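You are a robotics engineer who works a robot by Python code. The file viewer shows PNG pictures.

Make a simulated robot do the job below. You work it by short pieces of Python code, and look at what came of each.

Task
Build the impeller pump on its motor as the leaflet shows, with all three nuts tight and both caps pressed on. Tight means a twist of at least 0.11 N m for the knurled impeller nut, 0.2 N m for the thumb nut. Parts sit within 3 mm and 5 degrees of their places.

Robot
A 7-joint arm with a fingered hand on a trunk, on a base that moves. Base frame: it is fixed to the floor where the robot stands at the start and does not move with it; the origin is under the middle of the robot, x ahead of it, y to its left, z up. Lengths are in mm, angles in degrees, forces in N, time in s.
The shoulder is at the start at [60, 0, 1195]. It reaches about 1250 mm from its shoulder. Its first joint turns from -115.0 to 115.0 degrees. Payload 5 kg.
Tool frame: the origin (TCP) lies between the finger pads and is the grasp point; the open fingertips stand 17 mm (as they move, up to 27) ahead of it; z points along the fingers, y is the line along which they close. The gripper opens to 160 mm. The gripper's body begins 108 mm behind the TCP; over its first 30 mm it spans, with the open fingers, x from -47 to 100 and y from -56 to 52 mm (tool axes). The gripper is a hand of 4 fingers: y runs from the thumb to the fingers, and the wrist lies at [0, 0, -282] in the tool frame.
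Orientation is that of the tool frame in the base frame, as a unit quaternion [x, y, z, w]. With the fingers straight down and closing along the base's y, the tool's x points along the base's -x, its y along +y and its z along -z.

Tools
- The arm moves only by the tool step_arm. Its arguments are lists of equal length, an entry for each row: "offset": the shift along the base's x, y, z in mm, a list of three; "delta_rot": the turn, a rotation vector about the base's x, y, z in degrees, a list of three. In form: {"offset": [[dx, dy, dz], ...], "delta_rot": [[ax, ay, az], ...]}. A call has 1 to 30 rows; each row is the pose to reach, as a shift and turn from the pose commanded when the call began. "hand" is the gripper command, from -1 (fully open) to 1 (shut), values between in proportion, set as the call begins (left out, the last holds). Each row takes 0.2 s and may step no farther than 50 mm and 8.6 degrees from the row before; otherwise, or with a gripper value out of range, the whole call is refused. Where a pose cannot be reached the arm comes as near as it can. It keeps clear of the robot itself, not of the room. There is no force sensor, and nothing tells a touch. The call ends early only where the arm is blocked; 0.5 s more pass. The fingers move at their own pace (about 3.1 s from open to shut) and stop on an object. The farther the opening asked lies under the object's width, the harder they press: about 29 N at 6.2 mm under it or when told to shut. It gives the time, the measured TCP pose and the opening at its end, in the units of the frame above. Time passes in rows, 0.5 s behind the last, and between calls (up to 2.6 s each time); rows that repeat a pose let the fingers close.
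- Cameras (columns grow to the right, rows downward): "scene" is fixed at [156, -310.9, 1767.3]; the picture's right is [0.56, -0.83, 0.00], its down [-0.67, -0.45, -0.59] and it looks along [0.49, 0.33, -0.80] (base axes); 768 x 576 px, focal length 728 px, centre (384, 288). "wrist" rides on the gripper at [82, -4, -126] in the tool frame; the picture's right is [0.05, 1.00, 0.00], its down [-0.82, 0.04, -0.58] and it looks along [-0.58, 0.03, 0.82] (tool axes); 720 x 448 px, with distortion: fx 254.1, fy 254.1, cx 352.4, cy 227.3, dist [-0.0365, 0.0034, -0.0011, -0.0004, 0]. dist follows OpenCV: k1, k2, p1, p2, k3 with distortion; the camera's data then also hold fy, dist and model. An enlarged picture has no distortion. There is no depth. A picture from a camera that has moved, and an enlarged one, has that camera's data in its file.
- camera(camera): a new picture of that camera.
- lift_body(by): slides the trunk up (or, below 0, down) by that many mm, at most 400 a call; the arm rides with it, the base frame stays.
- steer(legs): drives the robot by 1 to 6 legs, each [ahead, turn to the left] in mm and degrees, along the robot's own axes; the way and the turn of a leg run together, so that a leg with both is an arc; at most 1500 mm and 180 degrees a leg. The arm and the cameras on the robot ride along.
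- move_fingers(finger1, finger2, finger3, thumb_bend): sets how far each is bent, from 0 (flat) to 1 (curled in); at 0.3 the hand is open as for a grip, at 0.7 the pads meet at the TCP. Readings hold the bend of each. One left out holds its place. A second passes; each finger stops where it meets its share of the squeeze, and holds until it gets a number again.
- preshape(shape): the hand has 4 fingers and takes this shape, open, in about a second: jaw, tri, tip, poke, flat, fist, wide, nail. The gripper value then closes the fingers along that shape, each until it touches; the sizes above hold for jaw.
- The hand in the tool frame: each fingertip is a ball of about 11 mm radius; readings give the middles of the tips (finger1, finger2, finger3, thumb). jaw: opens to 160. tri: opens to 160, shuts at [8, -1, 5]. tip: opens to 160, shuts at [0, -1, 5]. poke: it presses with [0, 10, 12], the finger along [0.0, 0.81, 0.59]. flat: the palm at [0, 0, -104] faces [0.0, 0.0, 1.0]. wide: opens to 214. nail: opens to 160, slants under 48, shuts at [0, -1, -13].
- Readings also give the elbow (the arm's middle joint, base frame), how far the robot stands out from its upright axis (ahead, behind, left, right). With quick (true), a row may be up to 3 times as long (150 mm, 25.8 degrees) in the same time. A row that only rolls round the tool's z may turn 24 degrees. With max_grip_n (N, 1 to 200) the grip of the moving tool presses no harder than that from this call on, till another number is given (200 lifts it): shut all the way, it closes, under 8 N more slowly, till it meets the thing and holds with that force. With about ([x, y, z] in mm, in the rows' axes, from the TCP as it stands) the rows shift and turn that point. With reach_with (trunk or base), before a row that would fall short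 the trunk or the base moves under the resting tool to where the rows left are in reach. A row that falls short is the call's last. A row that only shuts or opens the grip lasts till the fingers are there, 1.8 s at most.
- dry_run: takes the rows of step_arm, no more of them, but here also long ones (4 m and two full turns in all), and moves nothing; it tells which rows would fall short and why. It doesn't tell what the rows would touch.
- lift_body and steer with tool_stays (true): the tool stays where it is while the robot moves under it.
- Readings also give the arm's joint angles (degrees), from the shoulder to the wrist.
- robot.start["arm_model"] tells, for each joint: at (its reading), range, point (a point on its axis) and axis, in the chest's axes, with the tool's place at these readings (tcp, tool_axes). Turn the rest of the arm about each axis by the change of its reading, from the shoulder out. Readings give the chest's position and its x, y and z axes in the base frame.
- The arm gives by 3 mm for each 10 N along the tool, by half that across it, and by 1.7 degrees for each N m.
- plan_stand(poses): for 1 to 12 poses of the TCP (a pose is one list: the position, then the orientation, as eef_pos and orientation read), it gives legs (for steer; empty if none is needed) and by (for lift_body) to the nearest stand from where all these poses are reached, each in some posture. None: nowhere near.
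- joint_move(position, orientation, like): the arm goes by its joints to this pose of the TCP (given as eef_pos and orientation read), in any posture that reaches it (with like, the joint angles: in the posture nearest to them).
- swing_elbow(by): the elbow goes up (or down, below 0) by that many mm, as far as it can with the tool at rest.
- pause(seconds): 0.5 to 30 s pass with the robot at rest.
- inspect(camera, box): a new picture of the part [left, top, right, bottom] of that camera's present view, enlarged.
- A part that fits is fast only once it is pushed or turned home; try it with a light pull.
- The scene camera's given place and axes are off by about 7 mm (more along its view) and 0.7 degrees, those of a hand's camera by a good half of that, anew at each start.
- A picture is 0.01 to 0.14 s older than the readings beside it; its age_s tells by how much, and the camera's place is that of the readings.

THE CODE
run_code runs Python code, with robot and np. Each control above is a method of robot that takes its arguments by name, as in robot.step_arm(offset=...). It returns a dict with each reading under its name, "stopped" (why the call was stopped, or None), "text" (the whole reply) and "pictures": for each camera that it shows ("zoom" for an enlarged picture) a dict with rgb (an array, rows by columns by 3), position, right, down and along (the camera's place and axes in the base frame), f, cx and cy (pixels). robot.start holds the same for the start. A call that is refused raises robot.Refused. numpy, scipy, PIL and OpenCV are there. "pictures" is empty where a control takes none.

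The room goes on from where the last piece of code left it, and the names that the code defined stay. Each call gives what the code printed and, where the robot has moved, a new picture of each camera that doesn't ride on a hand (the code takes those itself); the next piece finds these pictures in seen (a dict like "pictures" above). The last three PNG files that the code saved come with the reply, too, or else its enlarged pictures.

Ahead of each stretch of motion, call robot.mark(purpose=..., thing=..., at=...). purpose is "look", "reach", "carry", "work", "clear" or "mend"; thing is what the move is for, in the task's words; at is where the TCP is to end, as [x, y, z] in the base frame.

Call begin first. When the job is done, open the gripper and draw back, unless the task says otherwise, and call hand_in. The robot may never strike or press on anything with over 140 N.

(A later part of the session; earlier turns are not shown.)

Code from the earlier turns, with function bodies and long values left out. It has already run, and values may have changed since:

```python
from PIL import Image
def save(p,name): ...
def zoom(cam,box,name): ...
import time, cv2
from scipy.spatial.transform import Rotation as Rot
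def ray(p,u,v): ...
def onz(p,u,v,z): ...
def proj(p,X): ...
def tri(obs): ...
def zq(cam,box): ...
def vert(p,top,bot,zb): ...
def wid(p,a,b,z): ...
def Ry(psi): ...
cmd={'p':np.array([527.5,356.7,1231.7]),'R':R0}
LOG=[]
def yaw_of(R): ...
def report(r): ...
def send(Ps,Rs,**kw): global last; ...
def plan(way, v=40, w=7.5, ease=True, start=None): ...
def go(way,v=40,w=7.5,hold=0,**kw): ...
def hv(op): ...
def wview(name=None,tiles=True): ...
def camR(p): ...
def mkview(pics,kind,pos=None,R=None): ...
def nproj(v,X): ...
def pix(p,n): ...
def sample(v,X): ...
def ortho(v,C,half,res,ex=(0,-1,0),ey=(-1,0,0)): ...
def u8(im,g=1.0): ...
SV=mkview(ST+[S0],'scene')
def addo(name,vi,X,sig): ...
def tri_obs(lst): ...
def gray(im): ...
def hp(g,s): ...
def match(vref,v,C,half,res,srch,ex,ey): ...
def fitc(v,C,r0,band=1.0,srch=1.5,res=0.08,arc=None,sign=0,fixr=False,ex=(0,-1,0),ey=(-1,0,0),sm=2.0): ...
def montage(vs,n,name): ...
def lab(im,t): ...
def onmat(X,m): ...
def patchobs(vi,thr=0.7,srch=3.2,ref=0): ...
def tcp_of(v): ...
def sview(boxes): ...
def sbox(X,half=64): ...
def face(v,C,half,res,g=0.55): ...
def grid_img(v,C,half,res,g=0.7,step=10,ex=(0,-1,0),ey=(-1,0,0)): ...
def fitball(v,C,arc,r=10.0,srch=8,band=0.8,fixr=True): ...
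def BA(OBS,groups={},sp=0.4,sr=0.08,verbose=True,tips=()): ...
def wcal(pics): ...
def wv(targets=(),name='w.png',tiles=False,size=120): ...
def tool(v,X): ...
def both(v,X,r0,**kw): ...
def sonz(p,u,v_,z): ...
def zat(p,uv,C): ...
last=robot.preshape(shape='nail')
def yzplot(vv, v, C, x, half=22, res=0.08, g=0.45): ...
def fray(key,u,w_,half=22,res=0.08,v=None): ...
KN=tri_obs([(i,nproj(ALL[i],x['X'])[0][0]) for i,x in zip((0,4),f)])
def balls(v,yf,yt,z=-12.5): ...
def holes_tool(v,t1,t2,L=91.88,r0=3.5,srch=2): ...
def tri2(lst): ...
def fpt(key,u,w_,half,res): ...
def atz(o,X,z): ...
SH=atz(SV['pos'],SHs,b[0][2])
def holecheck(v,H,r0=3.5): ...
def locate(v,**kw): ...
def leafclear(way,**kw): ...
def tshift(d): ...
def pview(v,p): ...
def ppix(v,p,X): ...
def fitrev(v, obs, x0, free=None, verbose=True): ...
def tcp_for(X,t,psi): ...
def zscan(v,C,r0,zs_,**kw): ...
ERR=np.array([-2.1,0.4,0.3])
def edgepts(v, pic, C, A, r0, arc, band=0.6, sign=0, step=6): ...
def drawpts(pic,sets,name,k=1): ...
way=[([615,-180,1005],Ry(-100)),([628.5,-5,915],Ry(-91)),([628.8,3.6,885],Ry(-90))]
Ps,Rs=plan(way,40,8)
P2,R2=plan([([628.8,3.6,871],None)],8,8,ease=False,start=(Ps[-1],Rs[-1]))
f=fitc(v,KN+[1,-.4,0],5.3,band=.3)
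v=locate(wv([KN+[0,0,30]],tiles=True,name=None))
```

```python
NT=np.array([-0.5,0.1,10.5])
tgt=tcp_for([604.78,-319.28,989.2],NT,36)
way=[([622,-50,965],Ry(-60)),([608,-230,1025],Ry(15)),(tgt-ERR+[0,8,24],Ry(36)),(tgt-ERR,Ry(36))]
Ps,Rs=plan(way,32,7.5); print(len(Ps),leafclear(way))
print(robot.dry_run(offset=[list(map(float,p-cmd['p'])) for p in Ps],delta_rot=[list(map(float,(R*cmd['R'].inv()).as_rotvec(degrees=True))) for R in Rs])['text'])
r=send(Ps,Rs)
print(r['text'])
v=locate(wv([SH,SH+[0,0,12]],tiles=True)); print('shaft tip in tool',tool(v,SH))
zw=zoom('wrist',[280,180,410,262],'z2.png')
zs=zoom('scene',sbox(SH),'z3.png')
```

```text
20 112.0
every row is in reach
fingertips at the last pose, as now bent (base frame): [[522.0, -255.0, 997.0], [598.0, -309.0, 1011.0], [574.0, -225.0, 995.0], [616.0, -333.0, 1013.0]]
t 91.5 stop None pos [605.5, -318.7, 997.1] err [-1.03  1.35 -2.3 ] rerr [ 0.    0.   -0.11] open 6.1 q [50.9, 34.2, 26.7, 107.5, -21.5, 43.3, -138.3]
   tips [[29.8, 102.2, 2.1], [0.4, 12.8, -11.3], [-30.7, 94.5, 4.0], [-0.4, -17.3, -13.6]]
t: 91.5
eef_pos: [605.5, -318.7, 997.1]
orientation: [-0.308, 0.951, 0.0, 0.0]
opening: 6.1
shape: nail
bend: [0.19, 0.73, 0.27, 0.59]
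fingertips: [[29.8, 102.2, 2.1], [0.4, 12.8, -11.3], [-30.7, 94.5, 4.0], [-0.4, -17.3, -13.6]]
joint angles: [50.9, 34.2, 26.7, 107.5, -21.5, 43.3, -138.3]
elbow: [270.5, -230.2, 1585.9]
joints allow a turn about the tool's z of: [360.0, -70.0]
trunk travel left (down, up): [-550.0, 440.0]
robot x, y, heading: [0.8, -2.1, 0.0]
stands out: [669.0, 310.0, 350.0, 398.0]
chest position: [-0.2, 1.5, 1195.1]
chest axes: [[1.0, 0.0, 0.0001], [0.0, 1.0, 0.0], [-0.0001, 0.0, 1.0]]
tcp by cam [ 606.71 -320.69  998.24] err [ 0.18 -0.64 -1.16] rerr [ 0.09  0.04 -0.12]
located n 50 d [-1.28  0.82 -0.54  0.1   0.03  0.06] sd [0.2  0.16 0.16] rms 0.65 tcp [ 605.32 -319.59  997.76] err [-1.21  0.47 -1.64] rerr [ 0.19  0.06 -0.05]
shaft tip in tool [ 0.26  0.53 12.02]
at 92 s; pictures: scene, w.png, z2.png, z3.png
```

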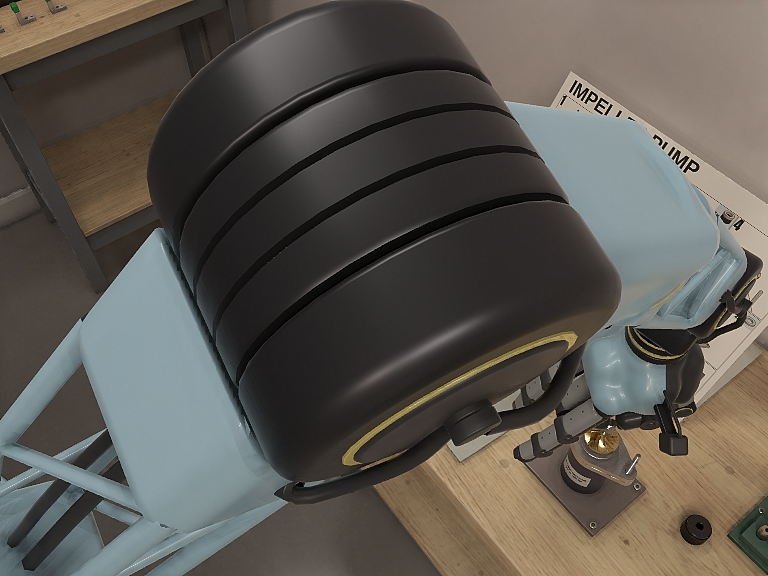

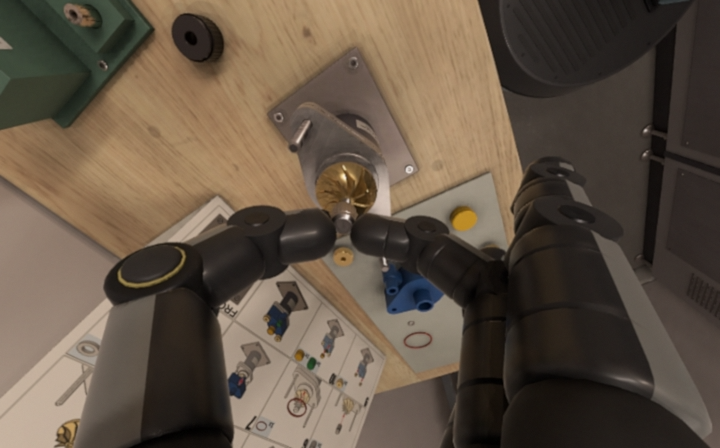

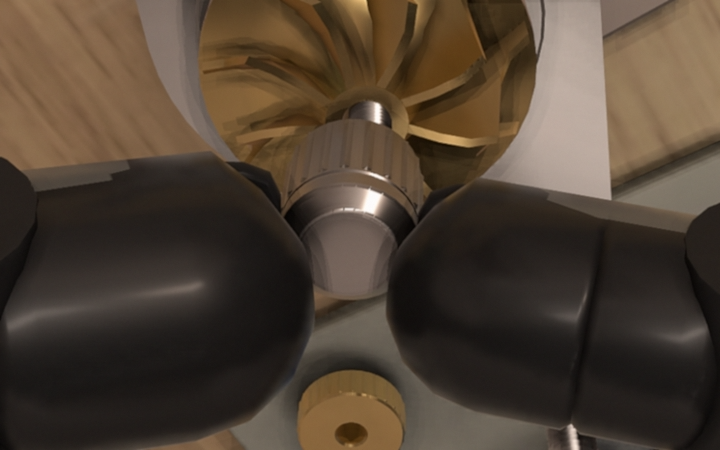

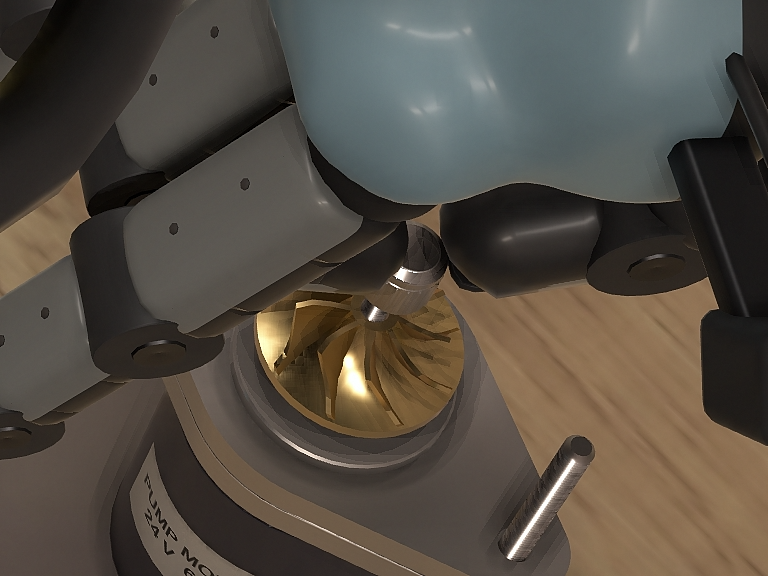

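```python
T=v['T']; P=v['P']
def circ_overlay(vv,pic,v,specs,crop,k=4,g=0.55):
    im=u8(pic['rgb'].astype(np.float32),g)[crop[1]:crop[3],crop[0]:crop[2]]; im=cv2.resize(im,None,fx=k,fy=k,interpolation=cv2.INTER_CUBIC)
    th=np.radians(np.arange(0,360,6.))
    for C,r_,col in specs:
        U=ppix(vv,pic,np.array(C)+np.c_[r_*np.cos(th),r_*np.sin(th),0*th])
        for u,w_ in (U-crop[:2])*k: cv2.circle(im,(int(u),int(w_)),1,col,-1)
    return im
G=(0,255,0); Rd=(255,0,0)
def nutspec(t): return [(P+T.apply([t[0],t[1],t[2]]),5.2,G),(P+T.apply([t[0],t[1],t[2]+2.1]),7.05,G),(P+T.apply([t[0],t[1],t[2]+15]),7.05,G),(np.array([604.78,-319.28,977.2]),2.5,Rd),(np.array([604.78,-319.28,977.2]),4.7,Rd)]
sp=nutspec([-0.5,0.1,-4.4])
Image.fromarray(np.hstack([circ_overlay(v,zw,v,sp,np.array([265,75,445,305]),k=4),circ_overlay(SV,zs,v,sp,np.array([340,210,455,325]),k=8)])).save('o.png')
```

```text
at 92 s; pictures: o.png
```

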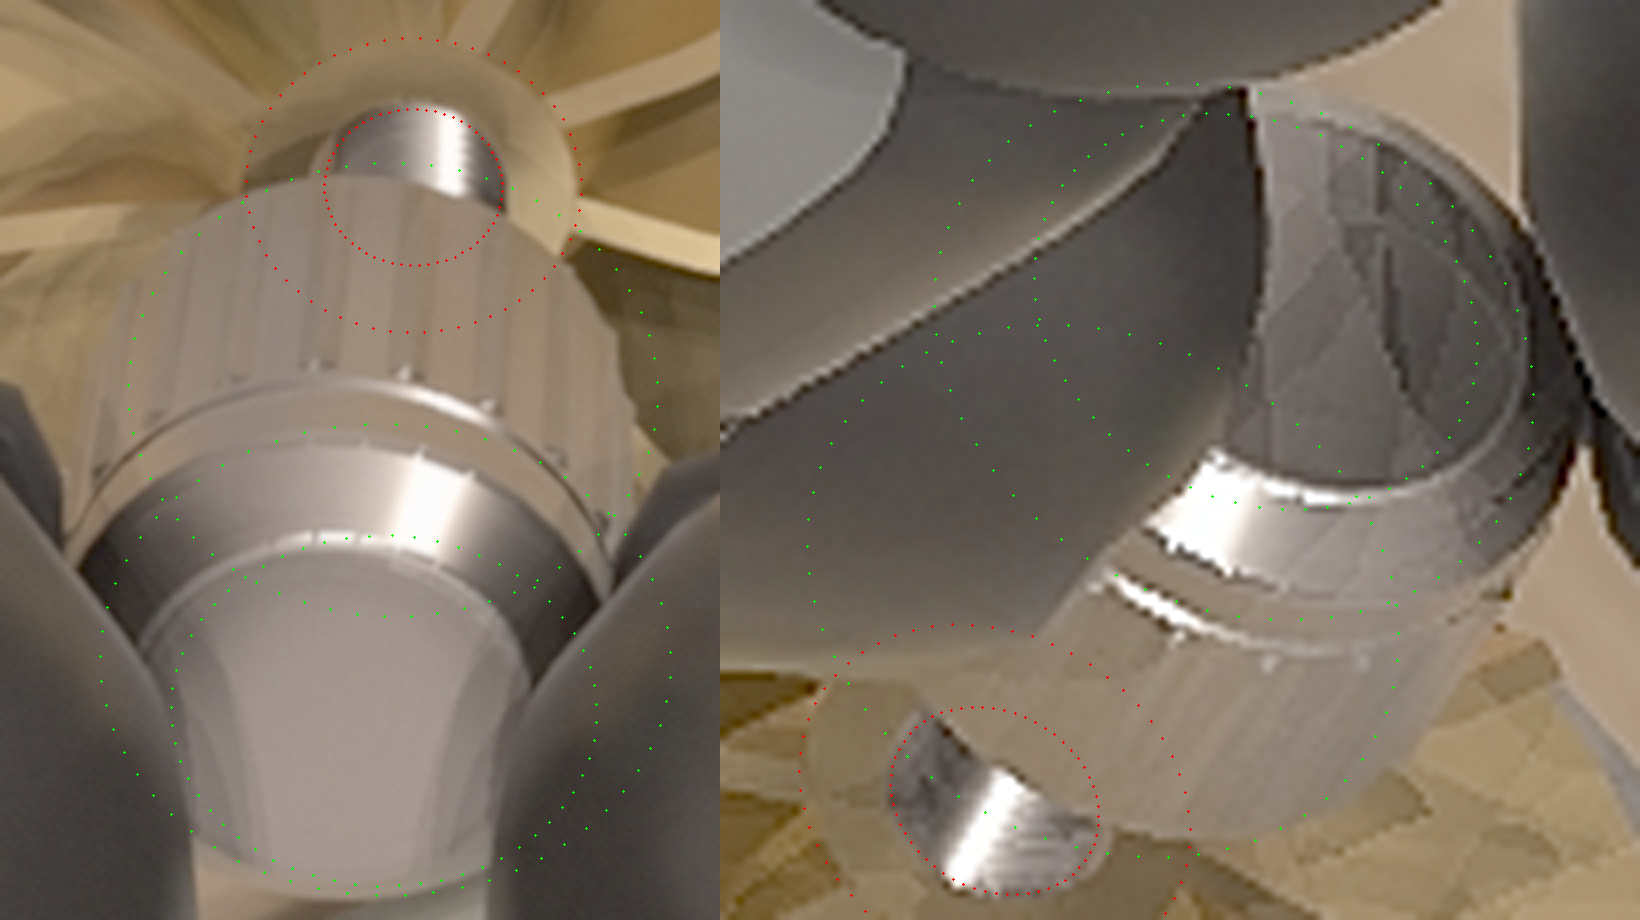

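```python
W_=lambda L:[(265+a/4,75+b/4) for a,b in L]; S_=lambda L:[(340+(a-720)/8,210+b/8) for a,b in L]
obs=[(v,zw,7.0,'h',W_([(170,240),(250,192),(345,174),(440,192),(510,215),(575,265)])),
(v,zw,7.0,2.1,W_([(80,565),(150,503),(250,457),(365,447),(470,473),(560,545),(600,600)])),
(v,zw,5.1,0,W_([(140,645),(200,580),(270,548),(345,540),(430,560),(500,625),(530,690)])),
(SV,zs,5.1,0,S_([(1220,455),(1290,495),(1360,503),(1450,480),(1510,410),(1527,330),(1490,220),(1400,150),(1310,118)])),
(SV,zs,7.0,2.1,S_([(1150,525),(1230,572),(1340,605),(1450,585),(1540,530),(1585,420)])),
(SV,zs,7.0,'h',S_([(935,712),(1000,768),(1080,818),(1160,838),(1250,835),(1330,805),(1400,745)]))]
x,ax=fitrev(v,obs,[-0.5,-0.8,-4.4,0,0,15]); NB=x[:3]+x[5]*ax; print('bottom',NB,'shaft',tool(v,SH))
```

```text
fit [-0.52 -1.23 -4.85 -2.15  0.32 14.64] sd [0.12 0.06 0.23 0.66 0.85 0.35] rms 1.38 axis [0.01 0.04 1.  ]
bottom [-0.44 -0.68  9.78] shaft [ 0.26  0.53 12.02]
at 92 s; pictures: none, as the robot has not moved
```

```python
r=go([(cmd['p']+tshift([0.65,1.1,0.8]),None)])
v=locate(wv([SH,SH+[0,0,12]],tiles=True,name=None)); print('shaft tip in tool',tool(v,SH))
zw=zoom('wrist',[280,180,410,262],'z2.png')
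zs=zoom('scene',sbox(SH),'z3.png')
```

```text
t 92.2 stop None pos [604.3, -319.2, 996.7] err [-1.06  0.35 -1.9 ] rerr [-0.18 -0.18  0.  ] open 6.1 q [50.9, 34.0, 26.6, 107.9, -21.7, 43.0, -138.2]
   tips [[29.8, 102.2, 2.1], [0.4, 12.8, -11.3], [-30.7, 94.5, 4.0], [-0.4, -17.3, -13.6]]
tcp by cam [ 604.56 -319.28  997.8 ] err [-0.8   0.27 -0.8 ] rerr [-0.08 -0.06 -0.04]
located n 49 d [-0.9  -0.02 -0.55  0.04 -0.03  0.01] sd [0.2  0.16 0.16] rms 0.59 tcp [ 603.73 -319.2   997.32] err [-1.63  0.34 -1.28] rerr [-0.04 -0.1  -0.02]
shaft tip in tool [-0.81 -0.66 11.58]
at 92 s; pictures: scene, z2.png, z3.png
```

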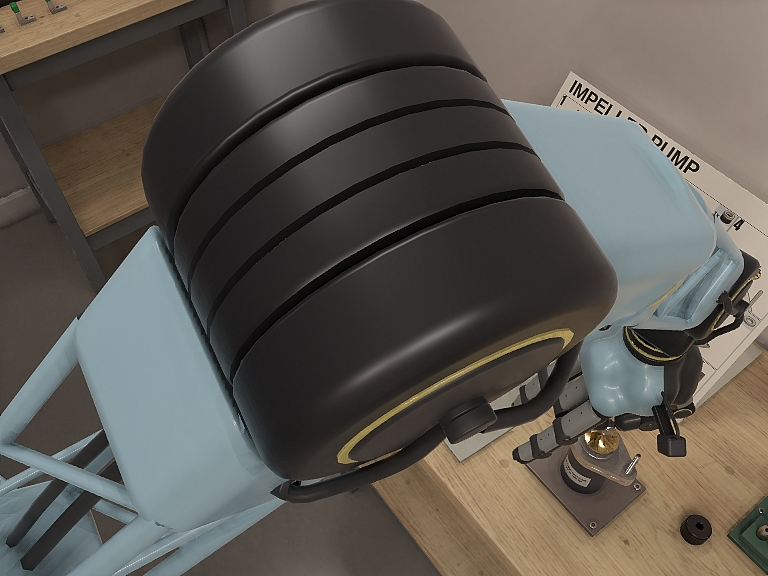

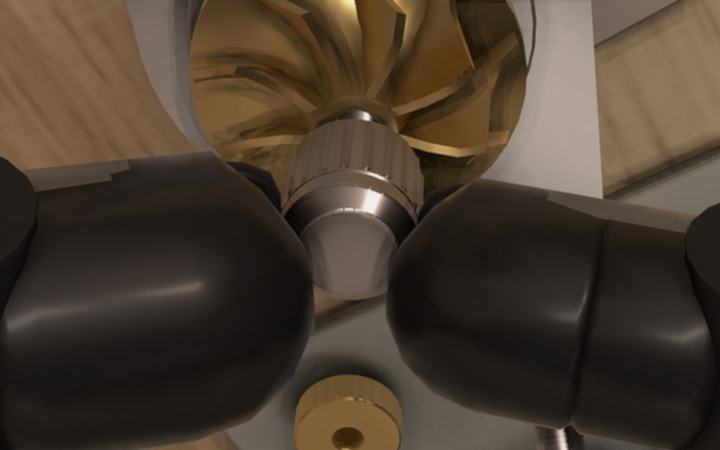

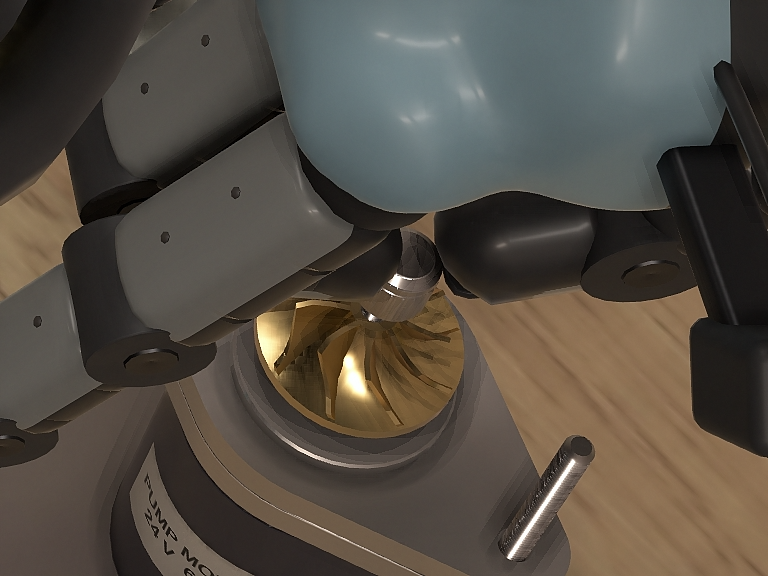

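```python
r=go([(cmd['p']+tshift([-0.2,0,5]),None)],v=2)
v=locate(wv([SH,SH+[0,0,12]],tiles=True,name=None)); print('shaft tip in tool',tool(v,SH))
zw=zoom('wrist',[280,180,410,262],'z2.png')
zs=zoom('scene',sbox(SH),'z3.png')
```

```text
t 93.2 stop None pos [605.0, -319.6, 992.6] err [-0.52 -0.17 -1.  ] rerr [-0.07 -0.14  0.  ] open 6.1 q [50.8, 34.3, 26.5, 107.9, -21.8, 42.7, -138.1]
   tips [[29.8, 102.2, 2.1], [0.4, 12.8, -11.3], [-30.7, 94.5, 4.0], [-0.4, -17.3, -13.6]]
tcp by cam [ 605.54 -320.25  994.75] err [ 0.02 -0.82  1.15] rerr [-0.06 -0.01 -0.04]
located n 49 d [-1.57  0.66 -0.64  0.07 -0.02  0.02] sd [0.19 0.16 0.16] rms 0.58 tcp [ 604.   -319.42  994.2 ] err [-1.52  0.01  0.6 ] rerr [ 0.   -0.03 -0.02]
shaft tip in tool [-0.71 -0.35  8.46]
at 93 s; pictures: scene, z2.png, z3.png
```

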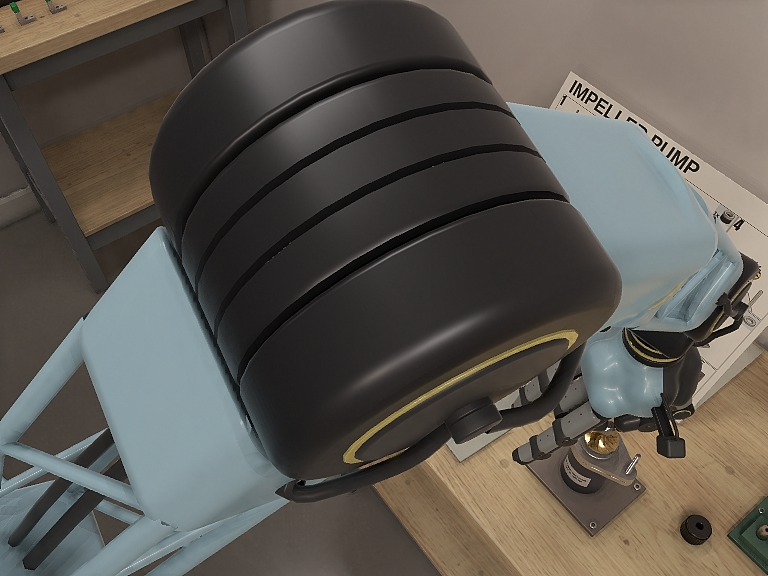

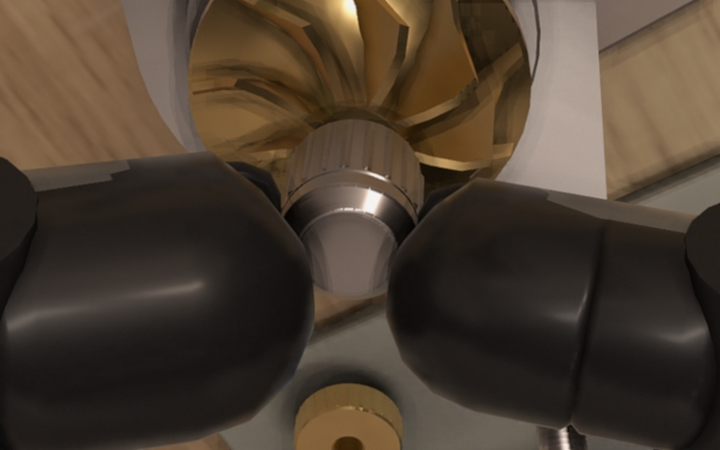

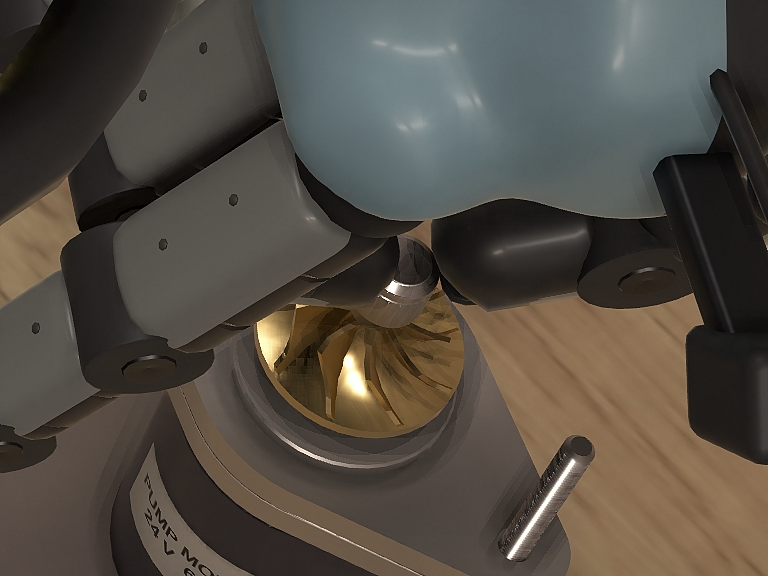

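```python
def shift_px(a,b,box):
    x0,y0,x1,y1=box; A=hp(gray(a['rgb'].astype(np.float32)),10)[y0:y1,x0:x1]; B=hp(gray(b['rgb'].astype(np.float32)),10)[y0-30:y1+30,x0-30:x1+30]
    m=cv2.matchTemplate(B,A,cv2.TM_CCOEFF_NORMED); j,i=np.unravel_index(m.argmax(),m.shape); return (int(i-30),int(j-30),round(float(m.max()),2))
zw0=zw
r=go([(cmd['p']+tshift([-0.1,0.2,3]),None)],v=2)
v=locate(wv([SH,SH+[0,0,12]],tiles=True,name=None)); print('shaft tip in tool',tool(v,SH))
zw=zoom('wrist',[280,180,410,262],'z2.png')
print('nut',shift_px(zw0,zw,(300,130,410,230)),'thumb',shift_px(zw0,zw,(120,140,310,330)),'finger',shift_px(zw0,zw,(390,170,620,400)))
zs=zoom('scene',sbox(SH),'z3.png')
```

```text
t 94.1 stop None pos [605.7, -319.8, 991.4] err [ 0.21 -0.59  0.8 ] rerr [-0.07 -0.14  0.  ] open 1.5 q [50.7, 34.5, 26.3, 107.9, -22.0, 42.5, -138.0]
   tips [[30.1, 107.4, -1.5], [0.0, 7.0, -14.0], [-29.9, 103.4, -0.6], [-0.3, -12.9, -15.1]]
tcp by cam [ 604.49 -319.67  990.3 ] err [-0.99 -0.47 -0.3 ] rerr [-0.18 -0.05 -0.1 ]
located n 47 d [-0.41 -0.16  0.65  0.16  0.    0.07] sd [0.2  0.16 0.16] rms 0.54 tcp [ 604.02 -319.4   991.09] err [-1.46 -0.19  0.49] rerr [-0.02 -0.05 -0.03]
shaft tip in tool [-0.69 -0.34  5.35]
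nut (9, -2, 0.31) thumb (23, -10, 0.25) finger (4, 15, 0.25)
at 94 s; pictures: scene, z2.png, z3.png
```

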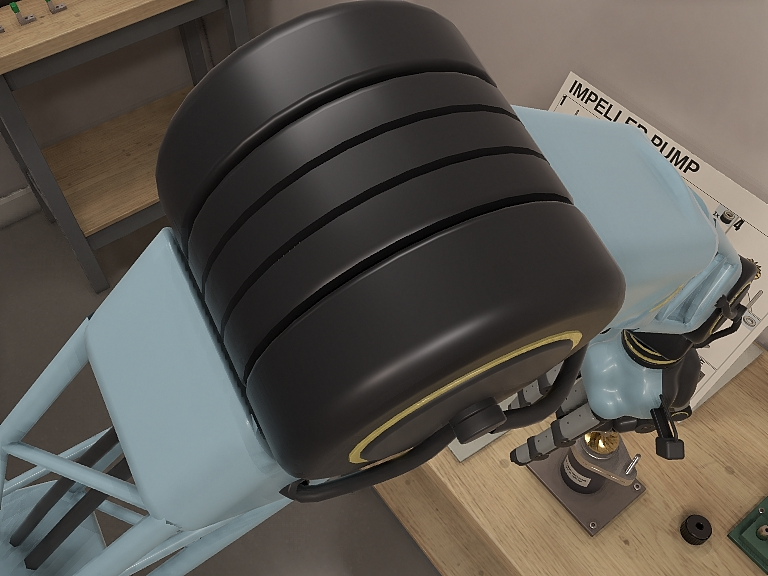

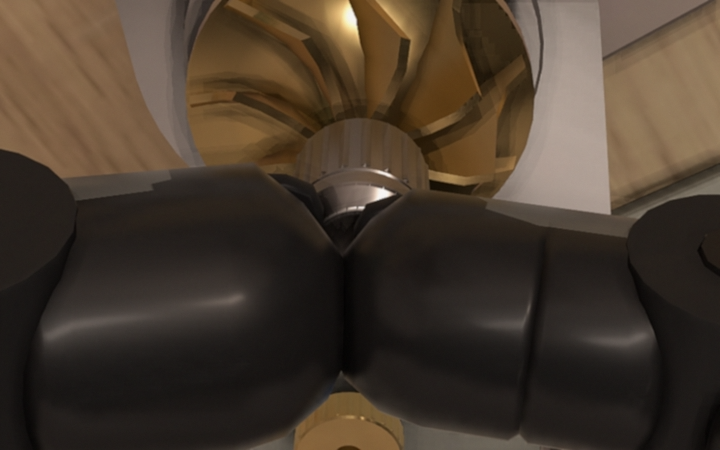

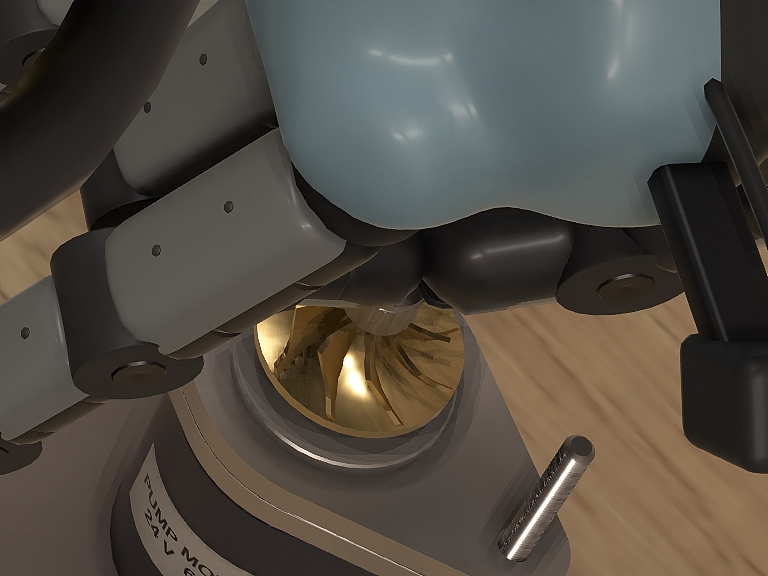

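```python
P=v['P'];T=v['T']
def nutspec2(zb): return [(np.array([604.78,-319.28,zb+14.7]),5.1,G),(np.array([604.78,-319.28,zb+12.6]),7.0,G),(np.array([604.78,-319.28,zb]),7.0,Rd)]
sp=nutspec2(981.2)
Image.fromarray(np.hstack([circ_overlay(v,zw,v,sp,np.array([265,75,445,305]),k=4),circ_overlay(SV,zs,v,sp,np.array([330,240,445,355]),k=8)])).save('o.png')
```

```text
at 94 s; pictures: o.png
```

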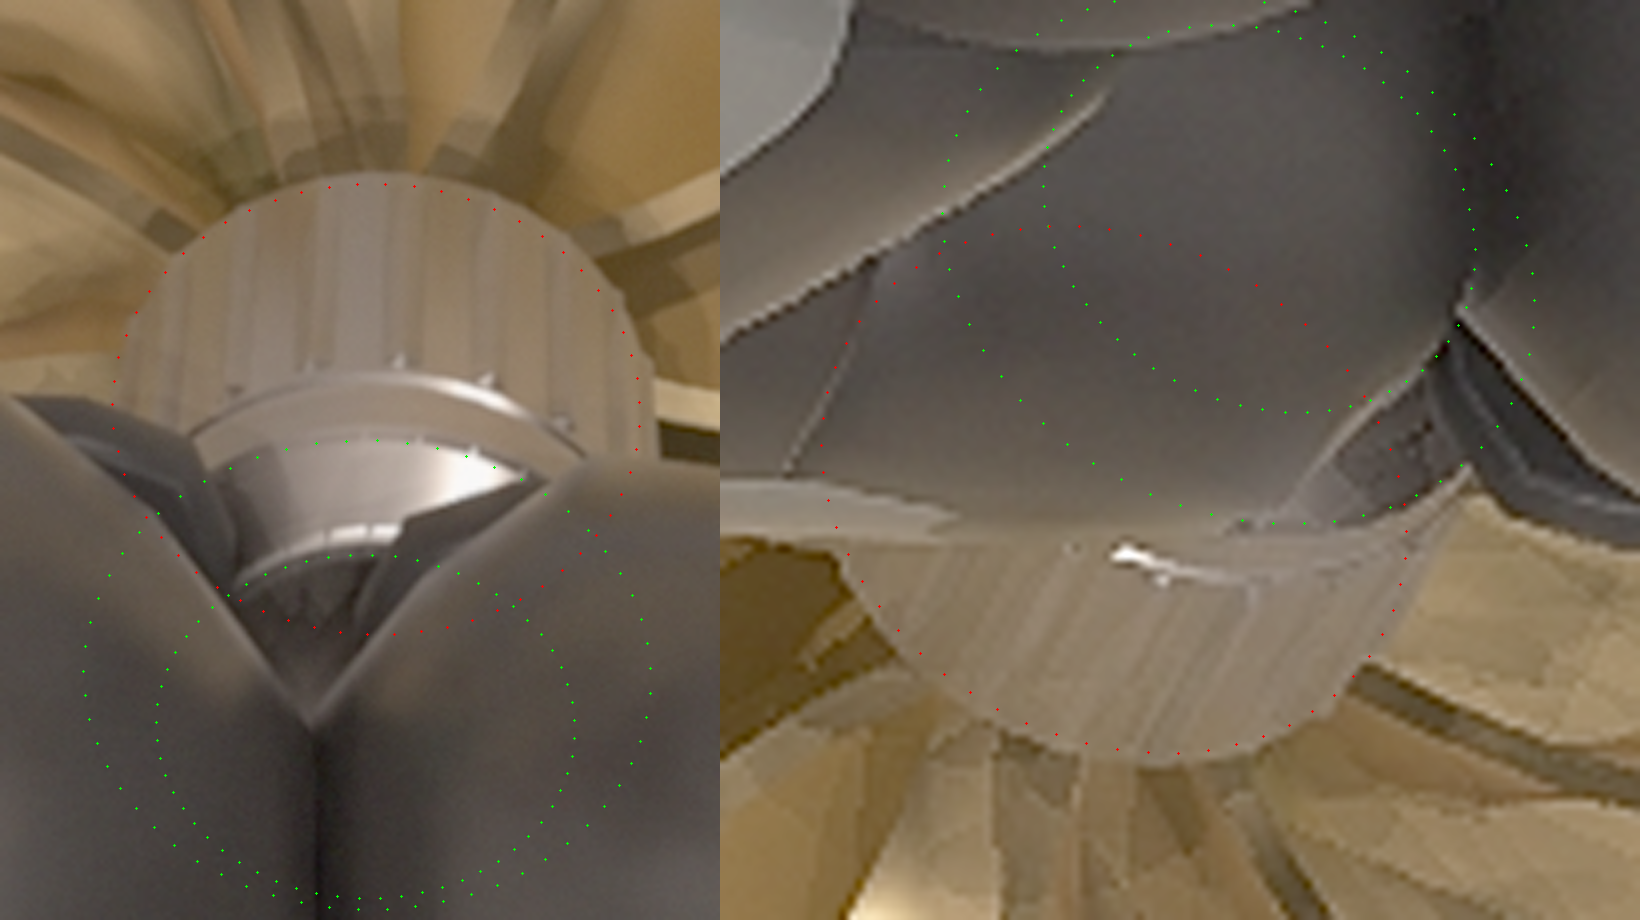

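```python
robot.mark(purpose='work',thing='knurled impeller nut',at=[605,-319,988])
r=go([(cmd['p'],None)],hand=hv(15))
r=go([(cmd['p']+tshift([-0.25,0.3,2.3]),None)])
v=locate(wv([SH,SH+[0,0,12]],tiles=True,name=None)); print('shaft tip in tool',tool(v,SH))
f=fitc(v,np.array([604.78,-319.28,995.7]),5.1,band=.3,srch=2); print(f['X'],f['r'],tool(v,f['X']))
zw=zoom('wrist',[280,180,410,262],'z2.png')
zs=zoom('scene',sbox(SH),'z3.png')
ims=[yzplot(v,v,v['P']+v['T'].apply([0,y,-20]),x,half=28,res=0.1) for y,x in ((-40,13),(40,10.5))]
montage(ims,2,'o.png')
```

```text
t 95.0 stop None pos [605.7, -319.7, 991.3] err [ 0.21 -0.49  0.7 ] rerr [-0.07 -0.14  0.  ] open 15.0 q [50.7, 34.5, 26.3, 107.9, -22.0, 42.5, -137.9]
   tips [[30.2, 124.0, -14.5], [0.1, 17.5, -12.1], [-30.3, 125.4, -15.0], [-0.3, -20.9, -14.1]]
t 95.5 stop None pos [605.7, -320.0, 988.5] err [ 0.19 -1.18  0.2 ] rerr [-0.11 -0.04 -0.11] open 15.1 q [50.6, 34.7, 26.2, 107.9, -22.1, 42.3, -137.9]
   tips [[30.2, 124.0, -14.5], [0.1, 17.5, -12.1], [-30.3, 125.4, -15.0], [-0.3, -20.9, -14.1]]
tcp by cam [ 605.04 -320.35  987.71] err [-0.48 -1.53 -0.59] rerr [-0.14  0.06  0.03]
located n 48 d [-1.13  0.5   0.84  0.14 -0.1  -0.05] sd [0.19 0.15 0.16] rms 0.43 tcp [ 604.16 -319.61  988.78] err [-1.35 -0.79  0.48] rerr [-0.01 -0.04 -0.03]
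shaft tip in tool [-0.7  -0.09  3.03]
[ 604.23 -319.48  995.7 ] 5.00463428862245 [-0.14  0.07 -6.92]
at 96 s; pictures: scene, z2.png, z3.png, o.png
```

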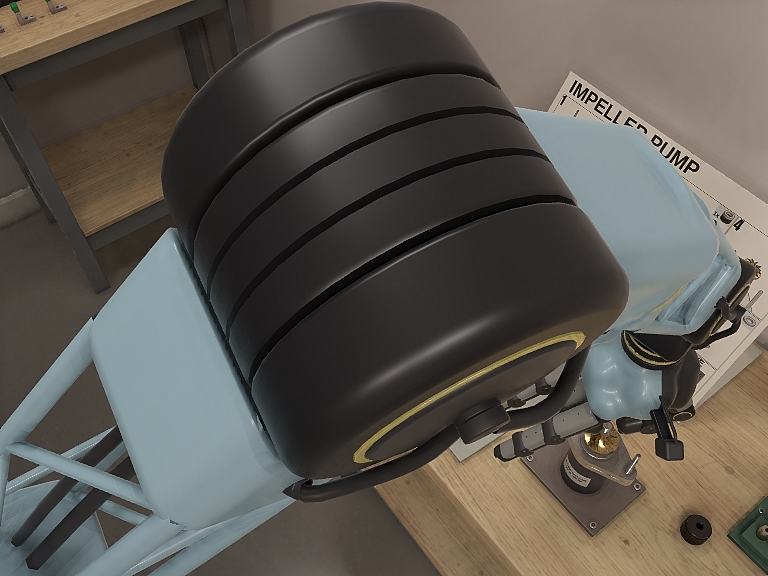

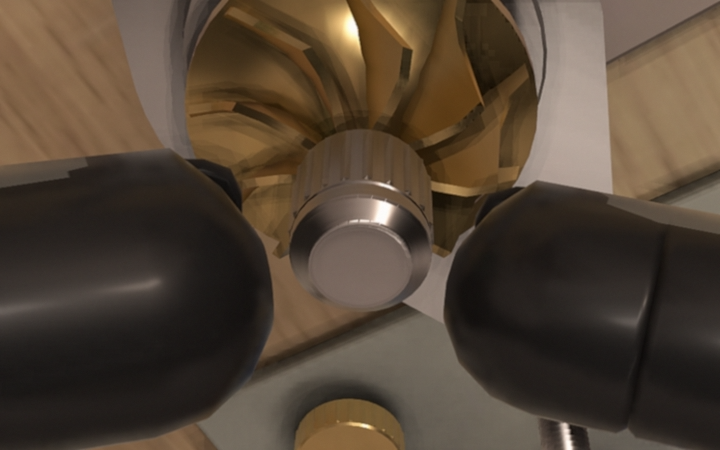

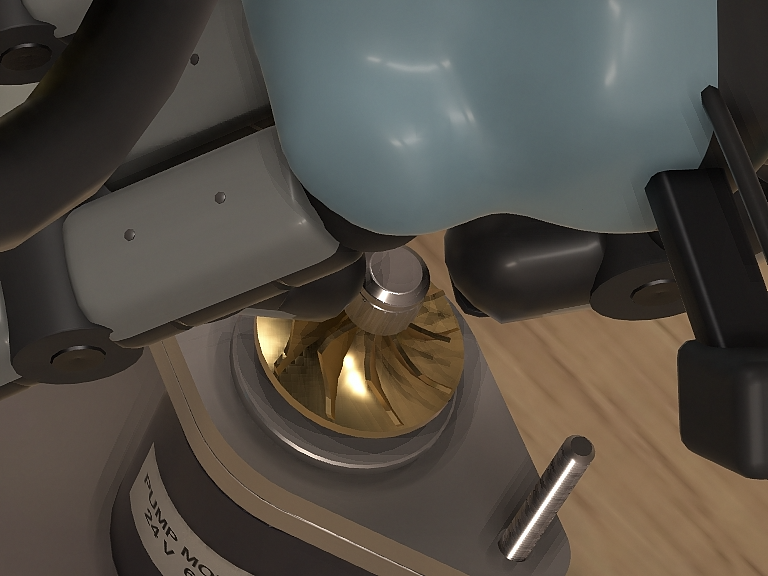

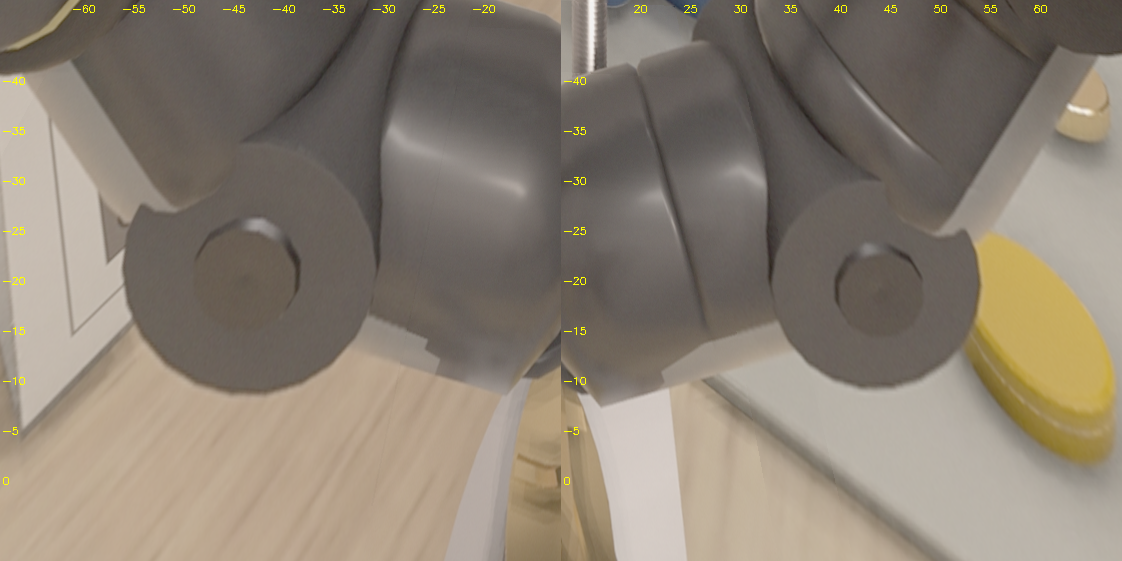

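```python
def axisz(vv,X,C):
    o=vv['pos']; d=X-o; t=((np.array(C[:2])-o[:2])@d[:2])/(d[:2]@d[:2]); Y=o+t*d; return Y[2],np.linalg.norm(Y[:2]-C[:2])
def nutz(v,C,z0,r0=5.1,band=.2):
    X=np.array([C[0],C[1],z0]); sv=sview([sbox(X)]); a=fitc(v,X,r0,band=band,srch=1.6); b=fitc(sv,X,r0,band=band,srch=1.6)
    print('top z wrist %.2f (off %.2f, s %.2f)'%(*axisz(v,a['X'],X),a['s']),'scene %.2f (off %.2f, s %.2f)'%(*axisz(sv,b['X'],X),b['s'])); return a,b
SHC=np.array([604.78,-319.28])
a,b=nutz(v,SHC,995.2)
Xd=v['P']+v['T'].apply([13,-44,-20.3]); print('disc',[tool(v,x) if i==0 else x for i,x in enumerate(tri2([(v['pos'],Xd),(SV['pos'],sonz(zs,652,293,1000))]))])
```

```text
top z wrist 994.90 (off 0.18, s 0.30) scene 994.64 (off 0.02, s 0.37)
disc [array([ 12.86, -43.14, -20.04]), [0.91, 0.91]]
at 96 s; pictures: 896_zoom.png
```

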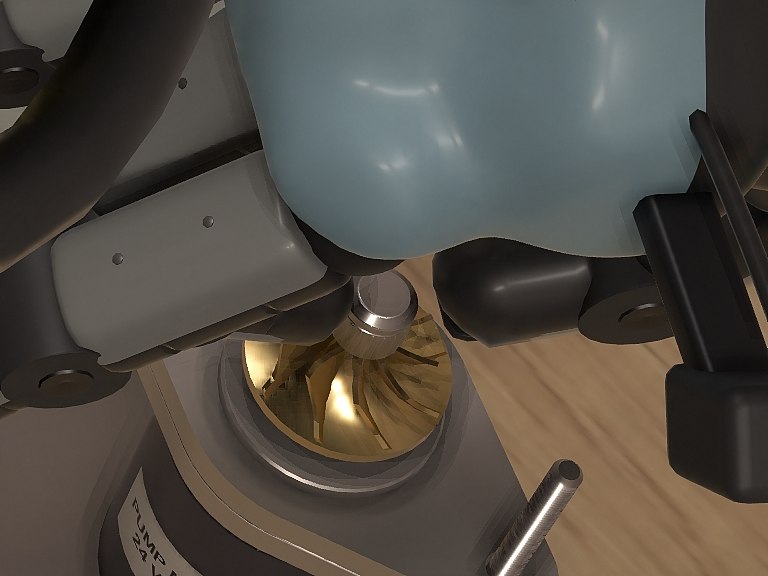

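```python
def turn(dpsi,dz=0,step=16,c=(0,0,0),shift=(0,0),**kw):
    n=int(np.ceil(abs(dpsi)/step))+1; w_=np.ones(n); 
    if n>2: w_[0]=w_[-1]=0.5
    s=np.cumsum(w_)/w_.sum(); p0=cmd['p'].copy(); Rs0=cmd['R']; C=p0+Rs0.apply(c)
    global last
    dr=[[0.,0.,float(dpsi*x)] for x in s]
    off=[[float(shift[0]*x),float(shift[1]*x),float(dz*x)] for x in s]
    ab=Rs0.apply(c)
    if np.any(ab): kw['about']=list(map(float,ab))
    r=robot.step_arm(offset=off,delta_rot=dr,**kw)
    cmd['R']=Rot.from_euler('z',dpsi,degrees=True)*Rs0; cmd['p']=C+off[-1]-cmd['R'].apply(c); last=r
    LOG.append((cmd['p'].copy(),cmd['R'],{k:v for k,v in r.items() if k!='pictures'})); report(r)
    if r['stopped']: print(r['text'])
    return r
r=go([(cmd['p']+tshift([-0.3,0.3,0]),None)],hand=1,max_grip_n=6)
v=wv([SH,SH+[0,0,12]],name=None); zw0=zoom('wrist',[280,180,410,262],'z1.png')
try: r=turn(-145,dz=-0.3,shift=(0.4,-0.2),c=(-0.3,-0.4,0))
except robot.Refused as e: print('refused',e)
v=locate(wv([SH,SH+[0,0,12]],tiles=True,name=None)); print('shaft tip in tool',tool(v,SH))
zw=zoom('wrist',[280,180,410,262],'z2.png')
zs=zoom('scene',sbox(SH),'z3.png')
```

```text
t 96.9 stop None pos [606.8, -318.5, 988.6] err [ 1.22 -0.1   0.3 ] rerr [-0.18 -0.18 -0.11] open 5.6 q [50.5, 34.7, 26.2, 107.9, -22.1, 42.2, -137.7]
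   tips [[30.2, 111.1, -4.0], [0.0, 12.7, -12.2], [-30.8, 110.3, -3.8], [0.0, -16.1, -14.0]]
tcp by cam [ 605.29 -319.6   988.32] err [-0.29 -1.2   0.02] rerr [-0.11 -0.11 -0.08]
t 99.5 stop None pos [606.7, -318.2, 987.7] err [-0.23  0.39 -0.3 ] rerr [ 0.25  0.04 -0.38] open 5.0 q [23.1, 32.6, -9.3, 107.6, 8.1, 40.5, -17.8]
   tips [[30.5, 93.9, 3.9], [0.0, 12.7, -12.2], [-30.4, 94.1, 5.4], [0.0, -16.1, -14.0]]
tcp by cam [ 605.1  -318.83  988.37] err [-1.84 -0.23  0.37] rerr [ 0.2  -0.13 -0.42]
located n 22 d [-0.42 -0.03  0.02 -0.06  0.03  0.23] sd [0.4  0.3  0.14] rms 0.79 tcp [ 604.93 -319.08  988.49] err [-2.   -0.49  0.49] rerr [ 0.14 -0.11 -0.2 ]
shaft tip in tool [-0.24 -0.07  2.74]
at 99 s; pictures: scene, z1.png, z2.png, z3.png
```

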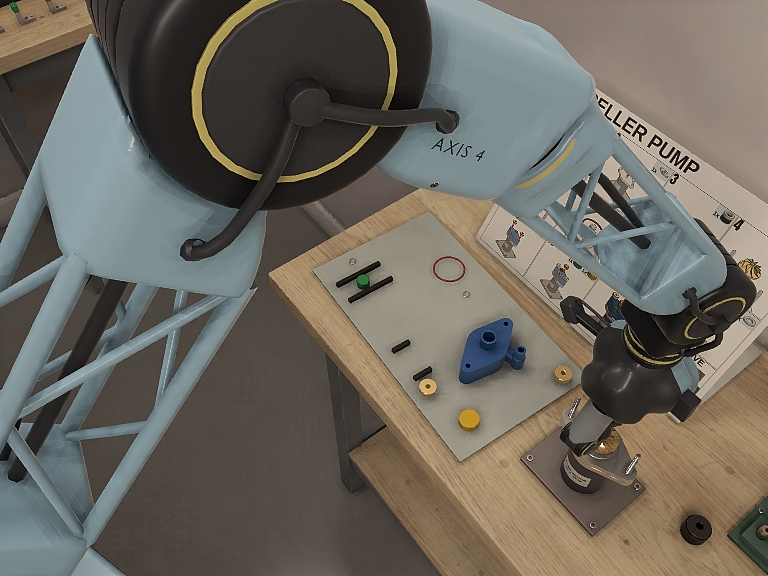

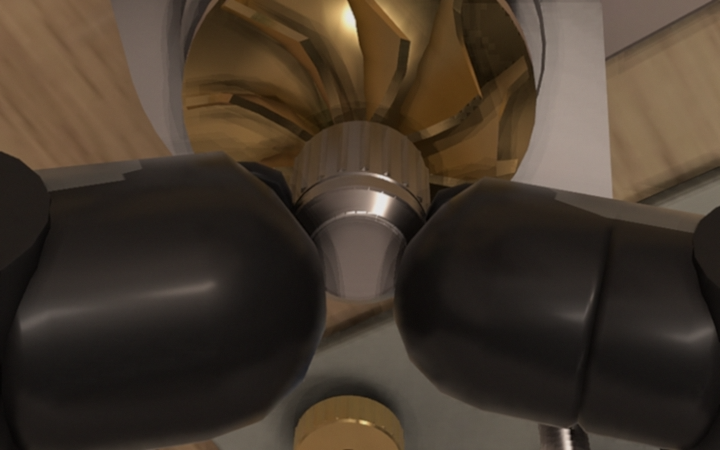

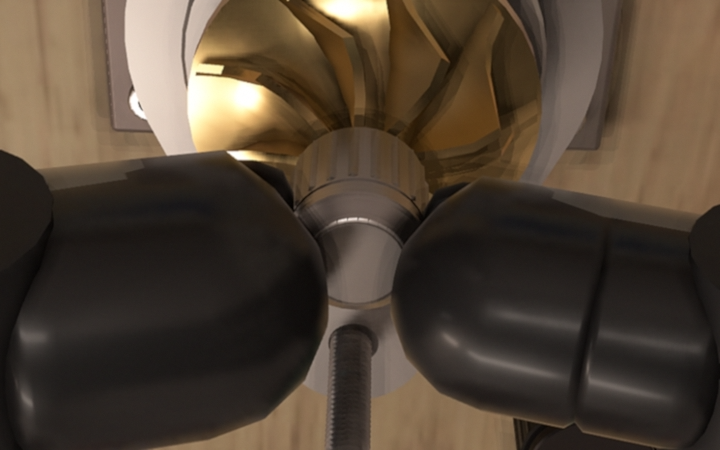

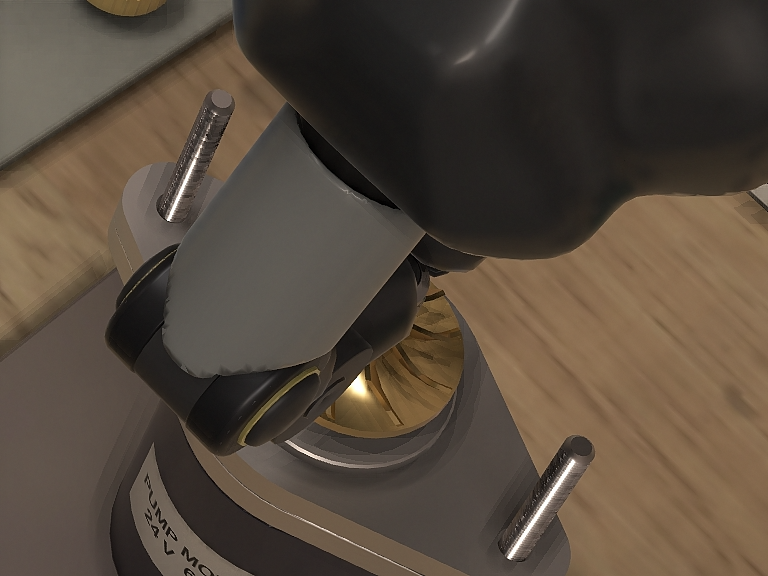

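```python
def wnutz(v,zw,C,z0,r0=5.1,arc=(-45,46)):
    e=edgepts(v,zw,np.array([C[0],C[1],z0]),v['T'],r0,arc,band=0.9,step=5)
    zz=[]
    for u,w_ in e:
        d=v['R'].apply([(u-zw['cx'])/zw['f'],(w_-zw['cy'])/zw['f'],1]); o=v['pos']; oo=o[:2]-C[:2]
        a=d[:2]@d[:2]; b=2*oo@d[:2]; c=oo@oo-r0**2; D=b*b-4*a*c
        if D>0: zz.append(o[2]+d[2]*(-b-np.sqrt(D))/2/a)
    return round(float(np.median(zz)),2),round(float(np.std(zz)),2)
print(wnutz(v,zw,SHC,994.7),wnutz(v,zw,SHC,980,7.2))
sp=nutspec2(980)
Image.fromarray(np.hstack([circ_overlay(v,zw,v,sp,np.array([265,95,445,325]),k=4),circ_overlay(v,zw0,v,[],np.array([265,95,445,325]),k=4)])).save('o.png')
```

```text
(995.2, 0.41) (980.99, 0.23)
at 99 s; pictures: o.png
```

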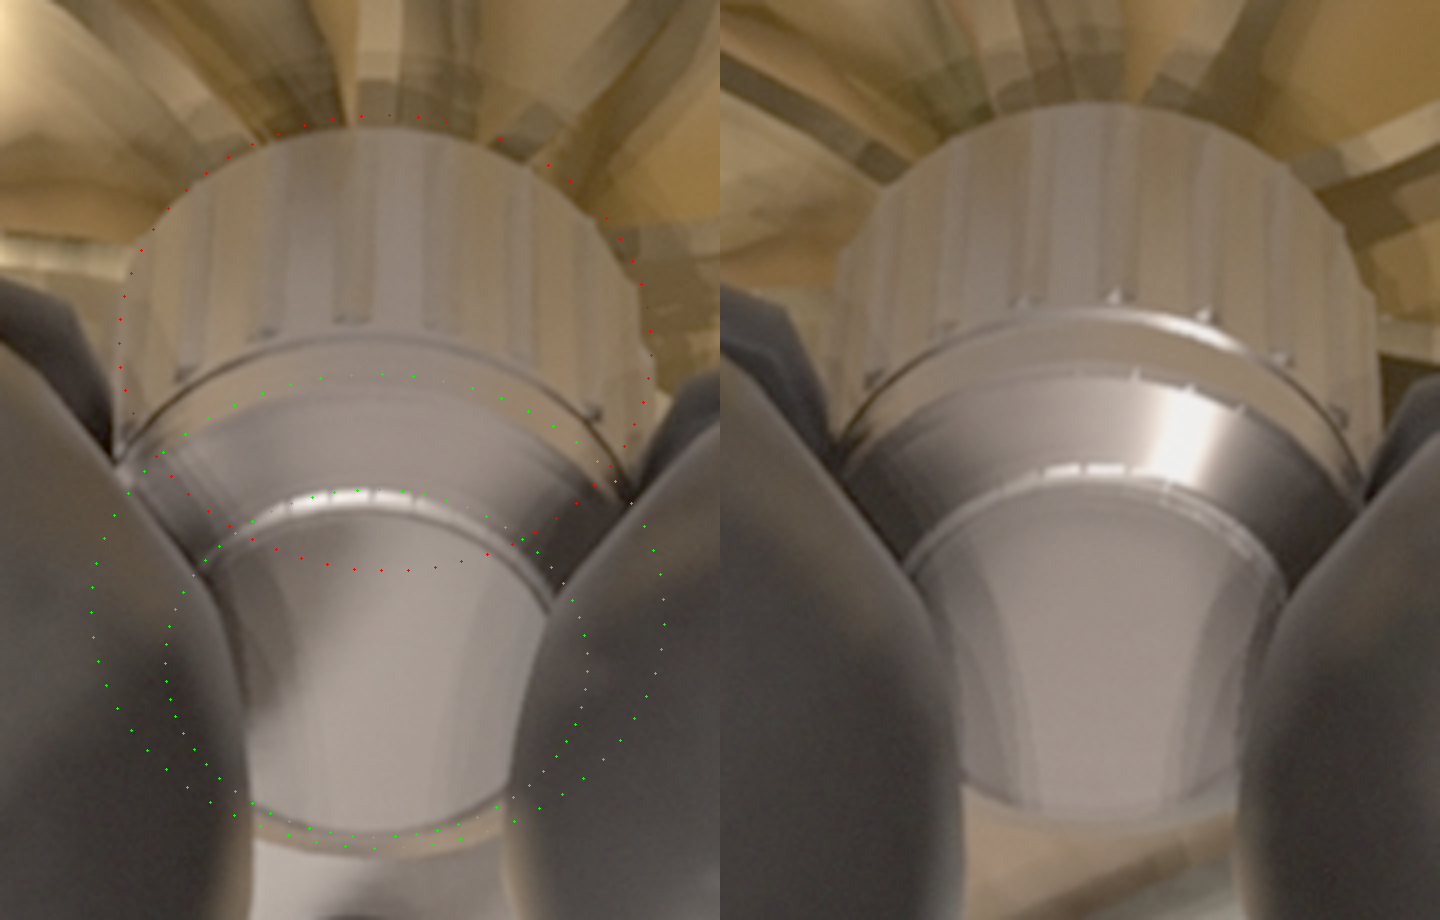

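```python
r=turn(-160,dz=-0.35,shift=(0.0,0.0),c=(-0.3,-0.2,0))
v=locate(wv([SH,SH+[0,0,12]],tiles=True,name=None)); print('shaft tip in tool',tool(v,SH))
zw=zoom('wrist',[280,180,410,262],'z1.png')
r=go([(cmd['p'],None)],hand=hv(14))
v=locate(wv([SH,SH+[0,0,12]],tiles=True,name=None)); print('shaft tip in tool',tool(v,SH))
a,b=nutz(v,SHC,994.3)
zw=zoom('wrist',[280,180,410,262],'z2.png')
zs=zoom('scene',sbox(SH),'z3.png')
```

```text
t 102.0 stop None pos [604.1, -319.6, 988.0] err [-2.35 -0.48  0.35] rerr [-0.08 -0.08 -0.35] open 5.3 q [-5.5, 42.2, -48.3, 107.8, 41.5, 49.2, 115.2]
   tips [[30.5, 93.9, 3.9], [0.0, 12.7, -12.2], [-30.4, 94.1, 5.4], [-0.4, -14.7, -14.6]]
tcp by cam [ 604.49 -319.56  988.4 ] err [-1.97 -0.44  0.75] rerr [-0.14 -0.05 -0.36]
located n 35 d [ 0.35  0.1  -0.55  0.1   0.07  0.19] sd [0.18 0.12 0.13] rms 0.53 tcp [ 604.41 -319.26  987.99] err [-2.04 -0.14  0.34] rerr [-0.04  0.02 -0.17]
shaft tip in tool [ 0.02 -0.38  2.25]
t 103.5 stop None pos [606.2, -318.5, 988.5] err [-0.25  0.62  0.85] rerr [-0.08 -0.08  0.13] open 13.7 q [-5.5, 42.2, -48.2, 107.8, 41.3, 49.2, 114.9]
   tips [[30.1, 121.9, -10.6], [0.5, 18.0, -11.3], [-30.0, 117.1, -9.8], [-0.2, -19.8, -13.8]]
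tcp by cam [ 606.63 -319.43  988.29] err [ 0.18 -0.31  0.64] rerr [-0.01  0.07  0.12]
located n 34 d [-1.48  1.28 -0.31  0.03 -0.01 -0.  ] sd [0.19 0.13 0.13] rms 0.63 tcp [ 605.18 -318.09  988.02] err [-1.28  1.03  0.37] rerr [0.01 0.06 0.12]
shaft tip in tool [1.18 0.41 2.27]
top z wrist 994.24 (off 0.36, s 0.40) scene 995.74 (off 1.06, s 0.07)
at 104 s; pictures: scene, z1.png, z2.png, z3.png
```

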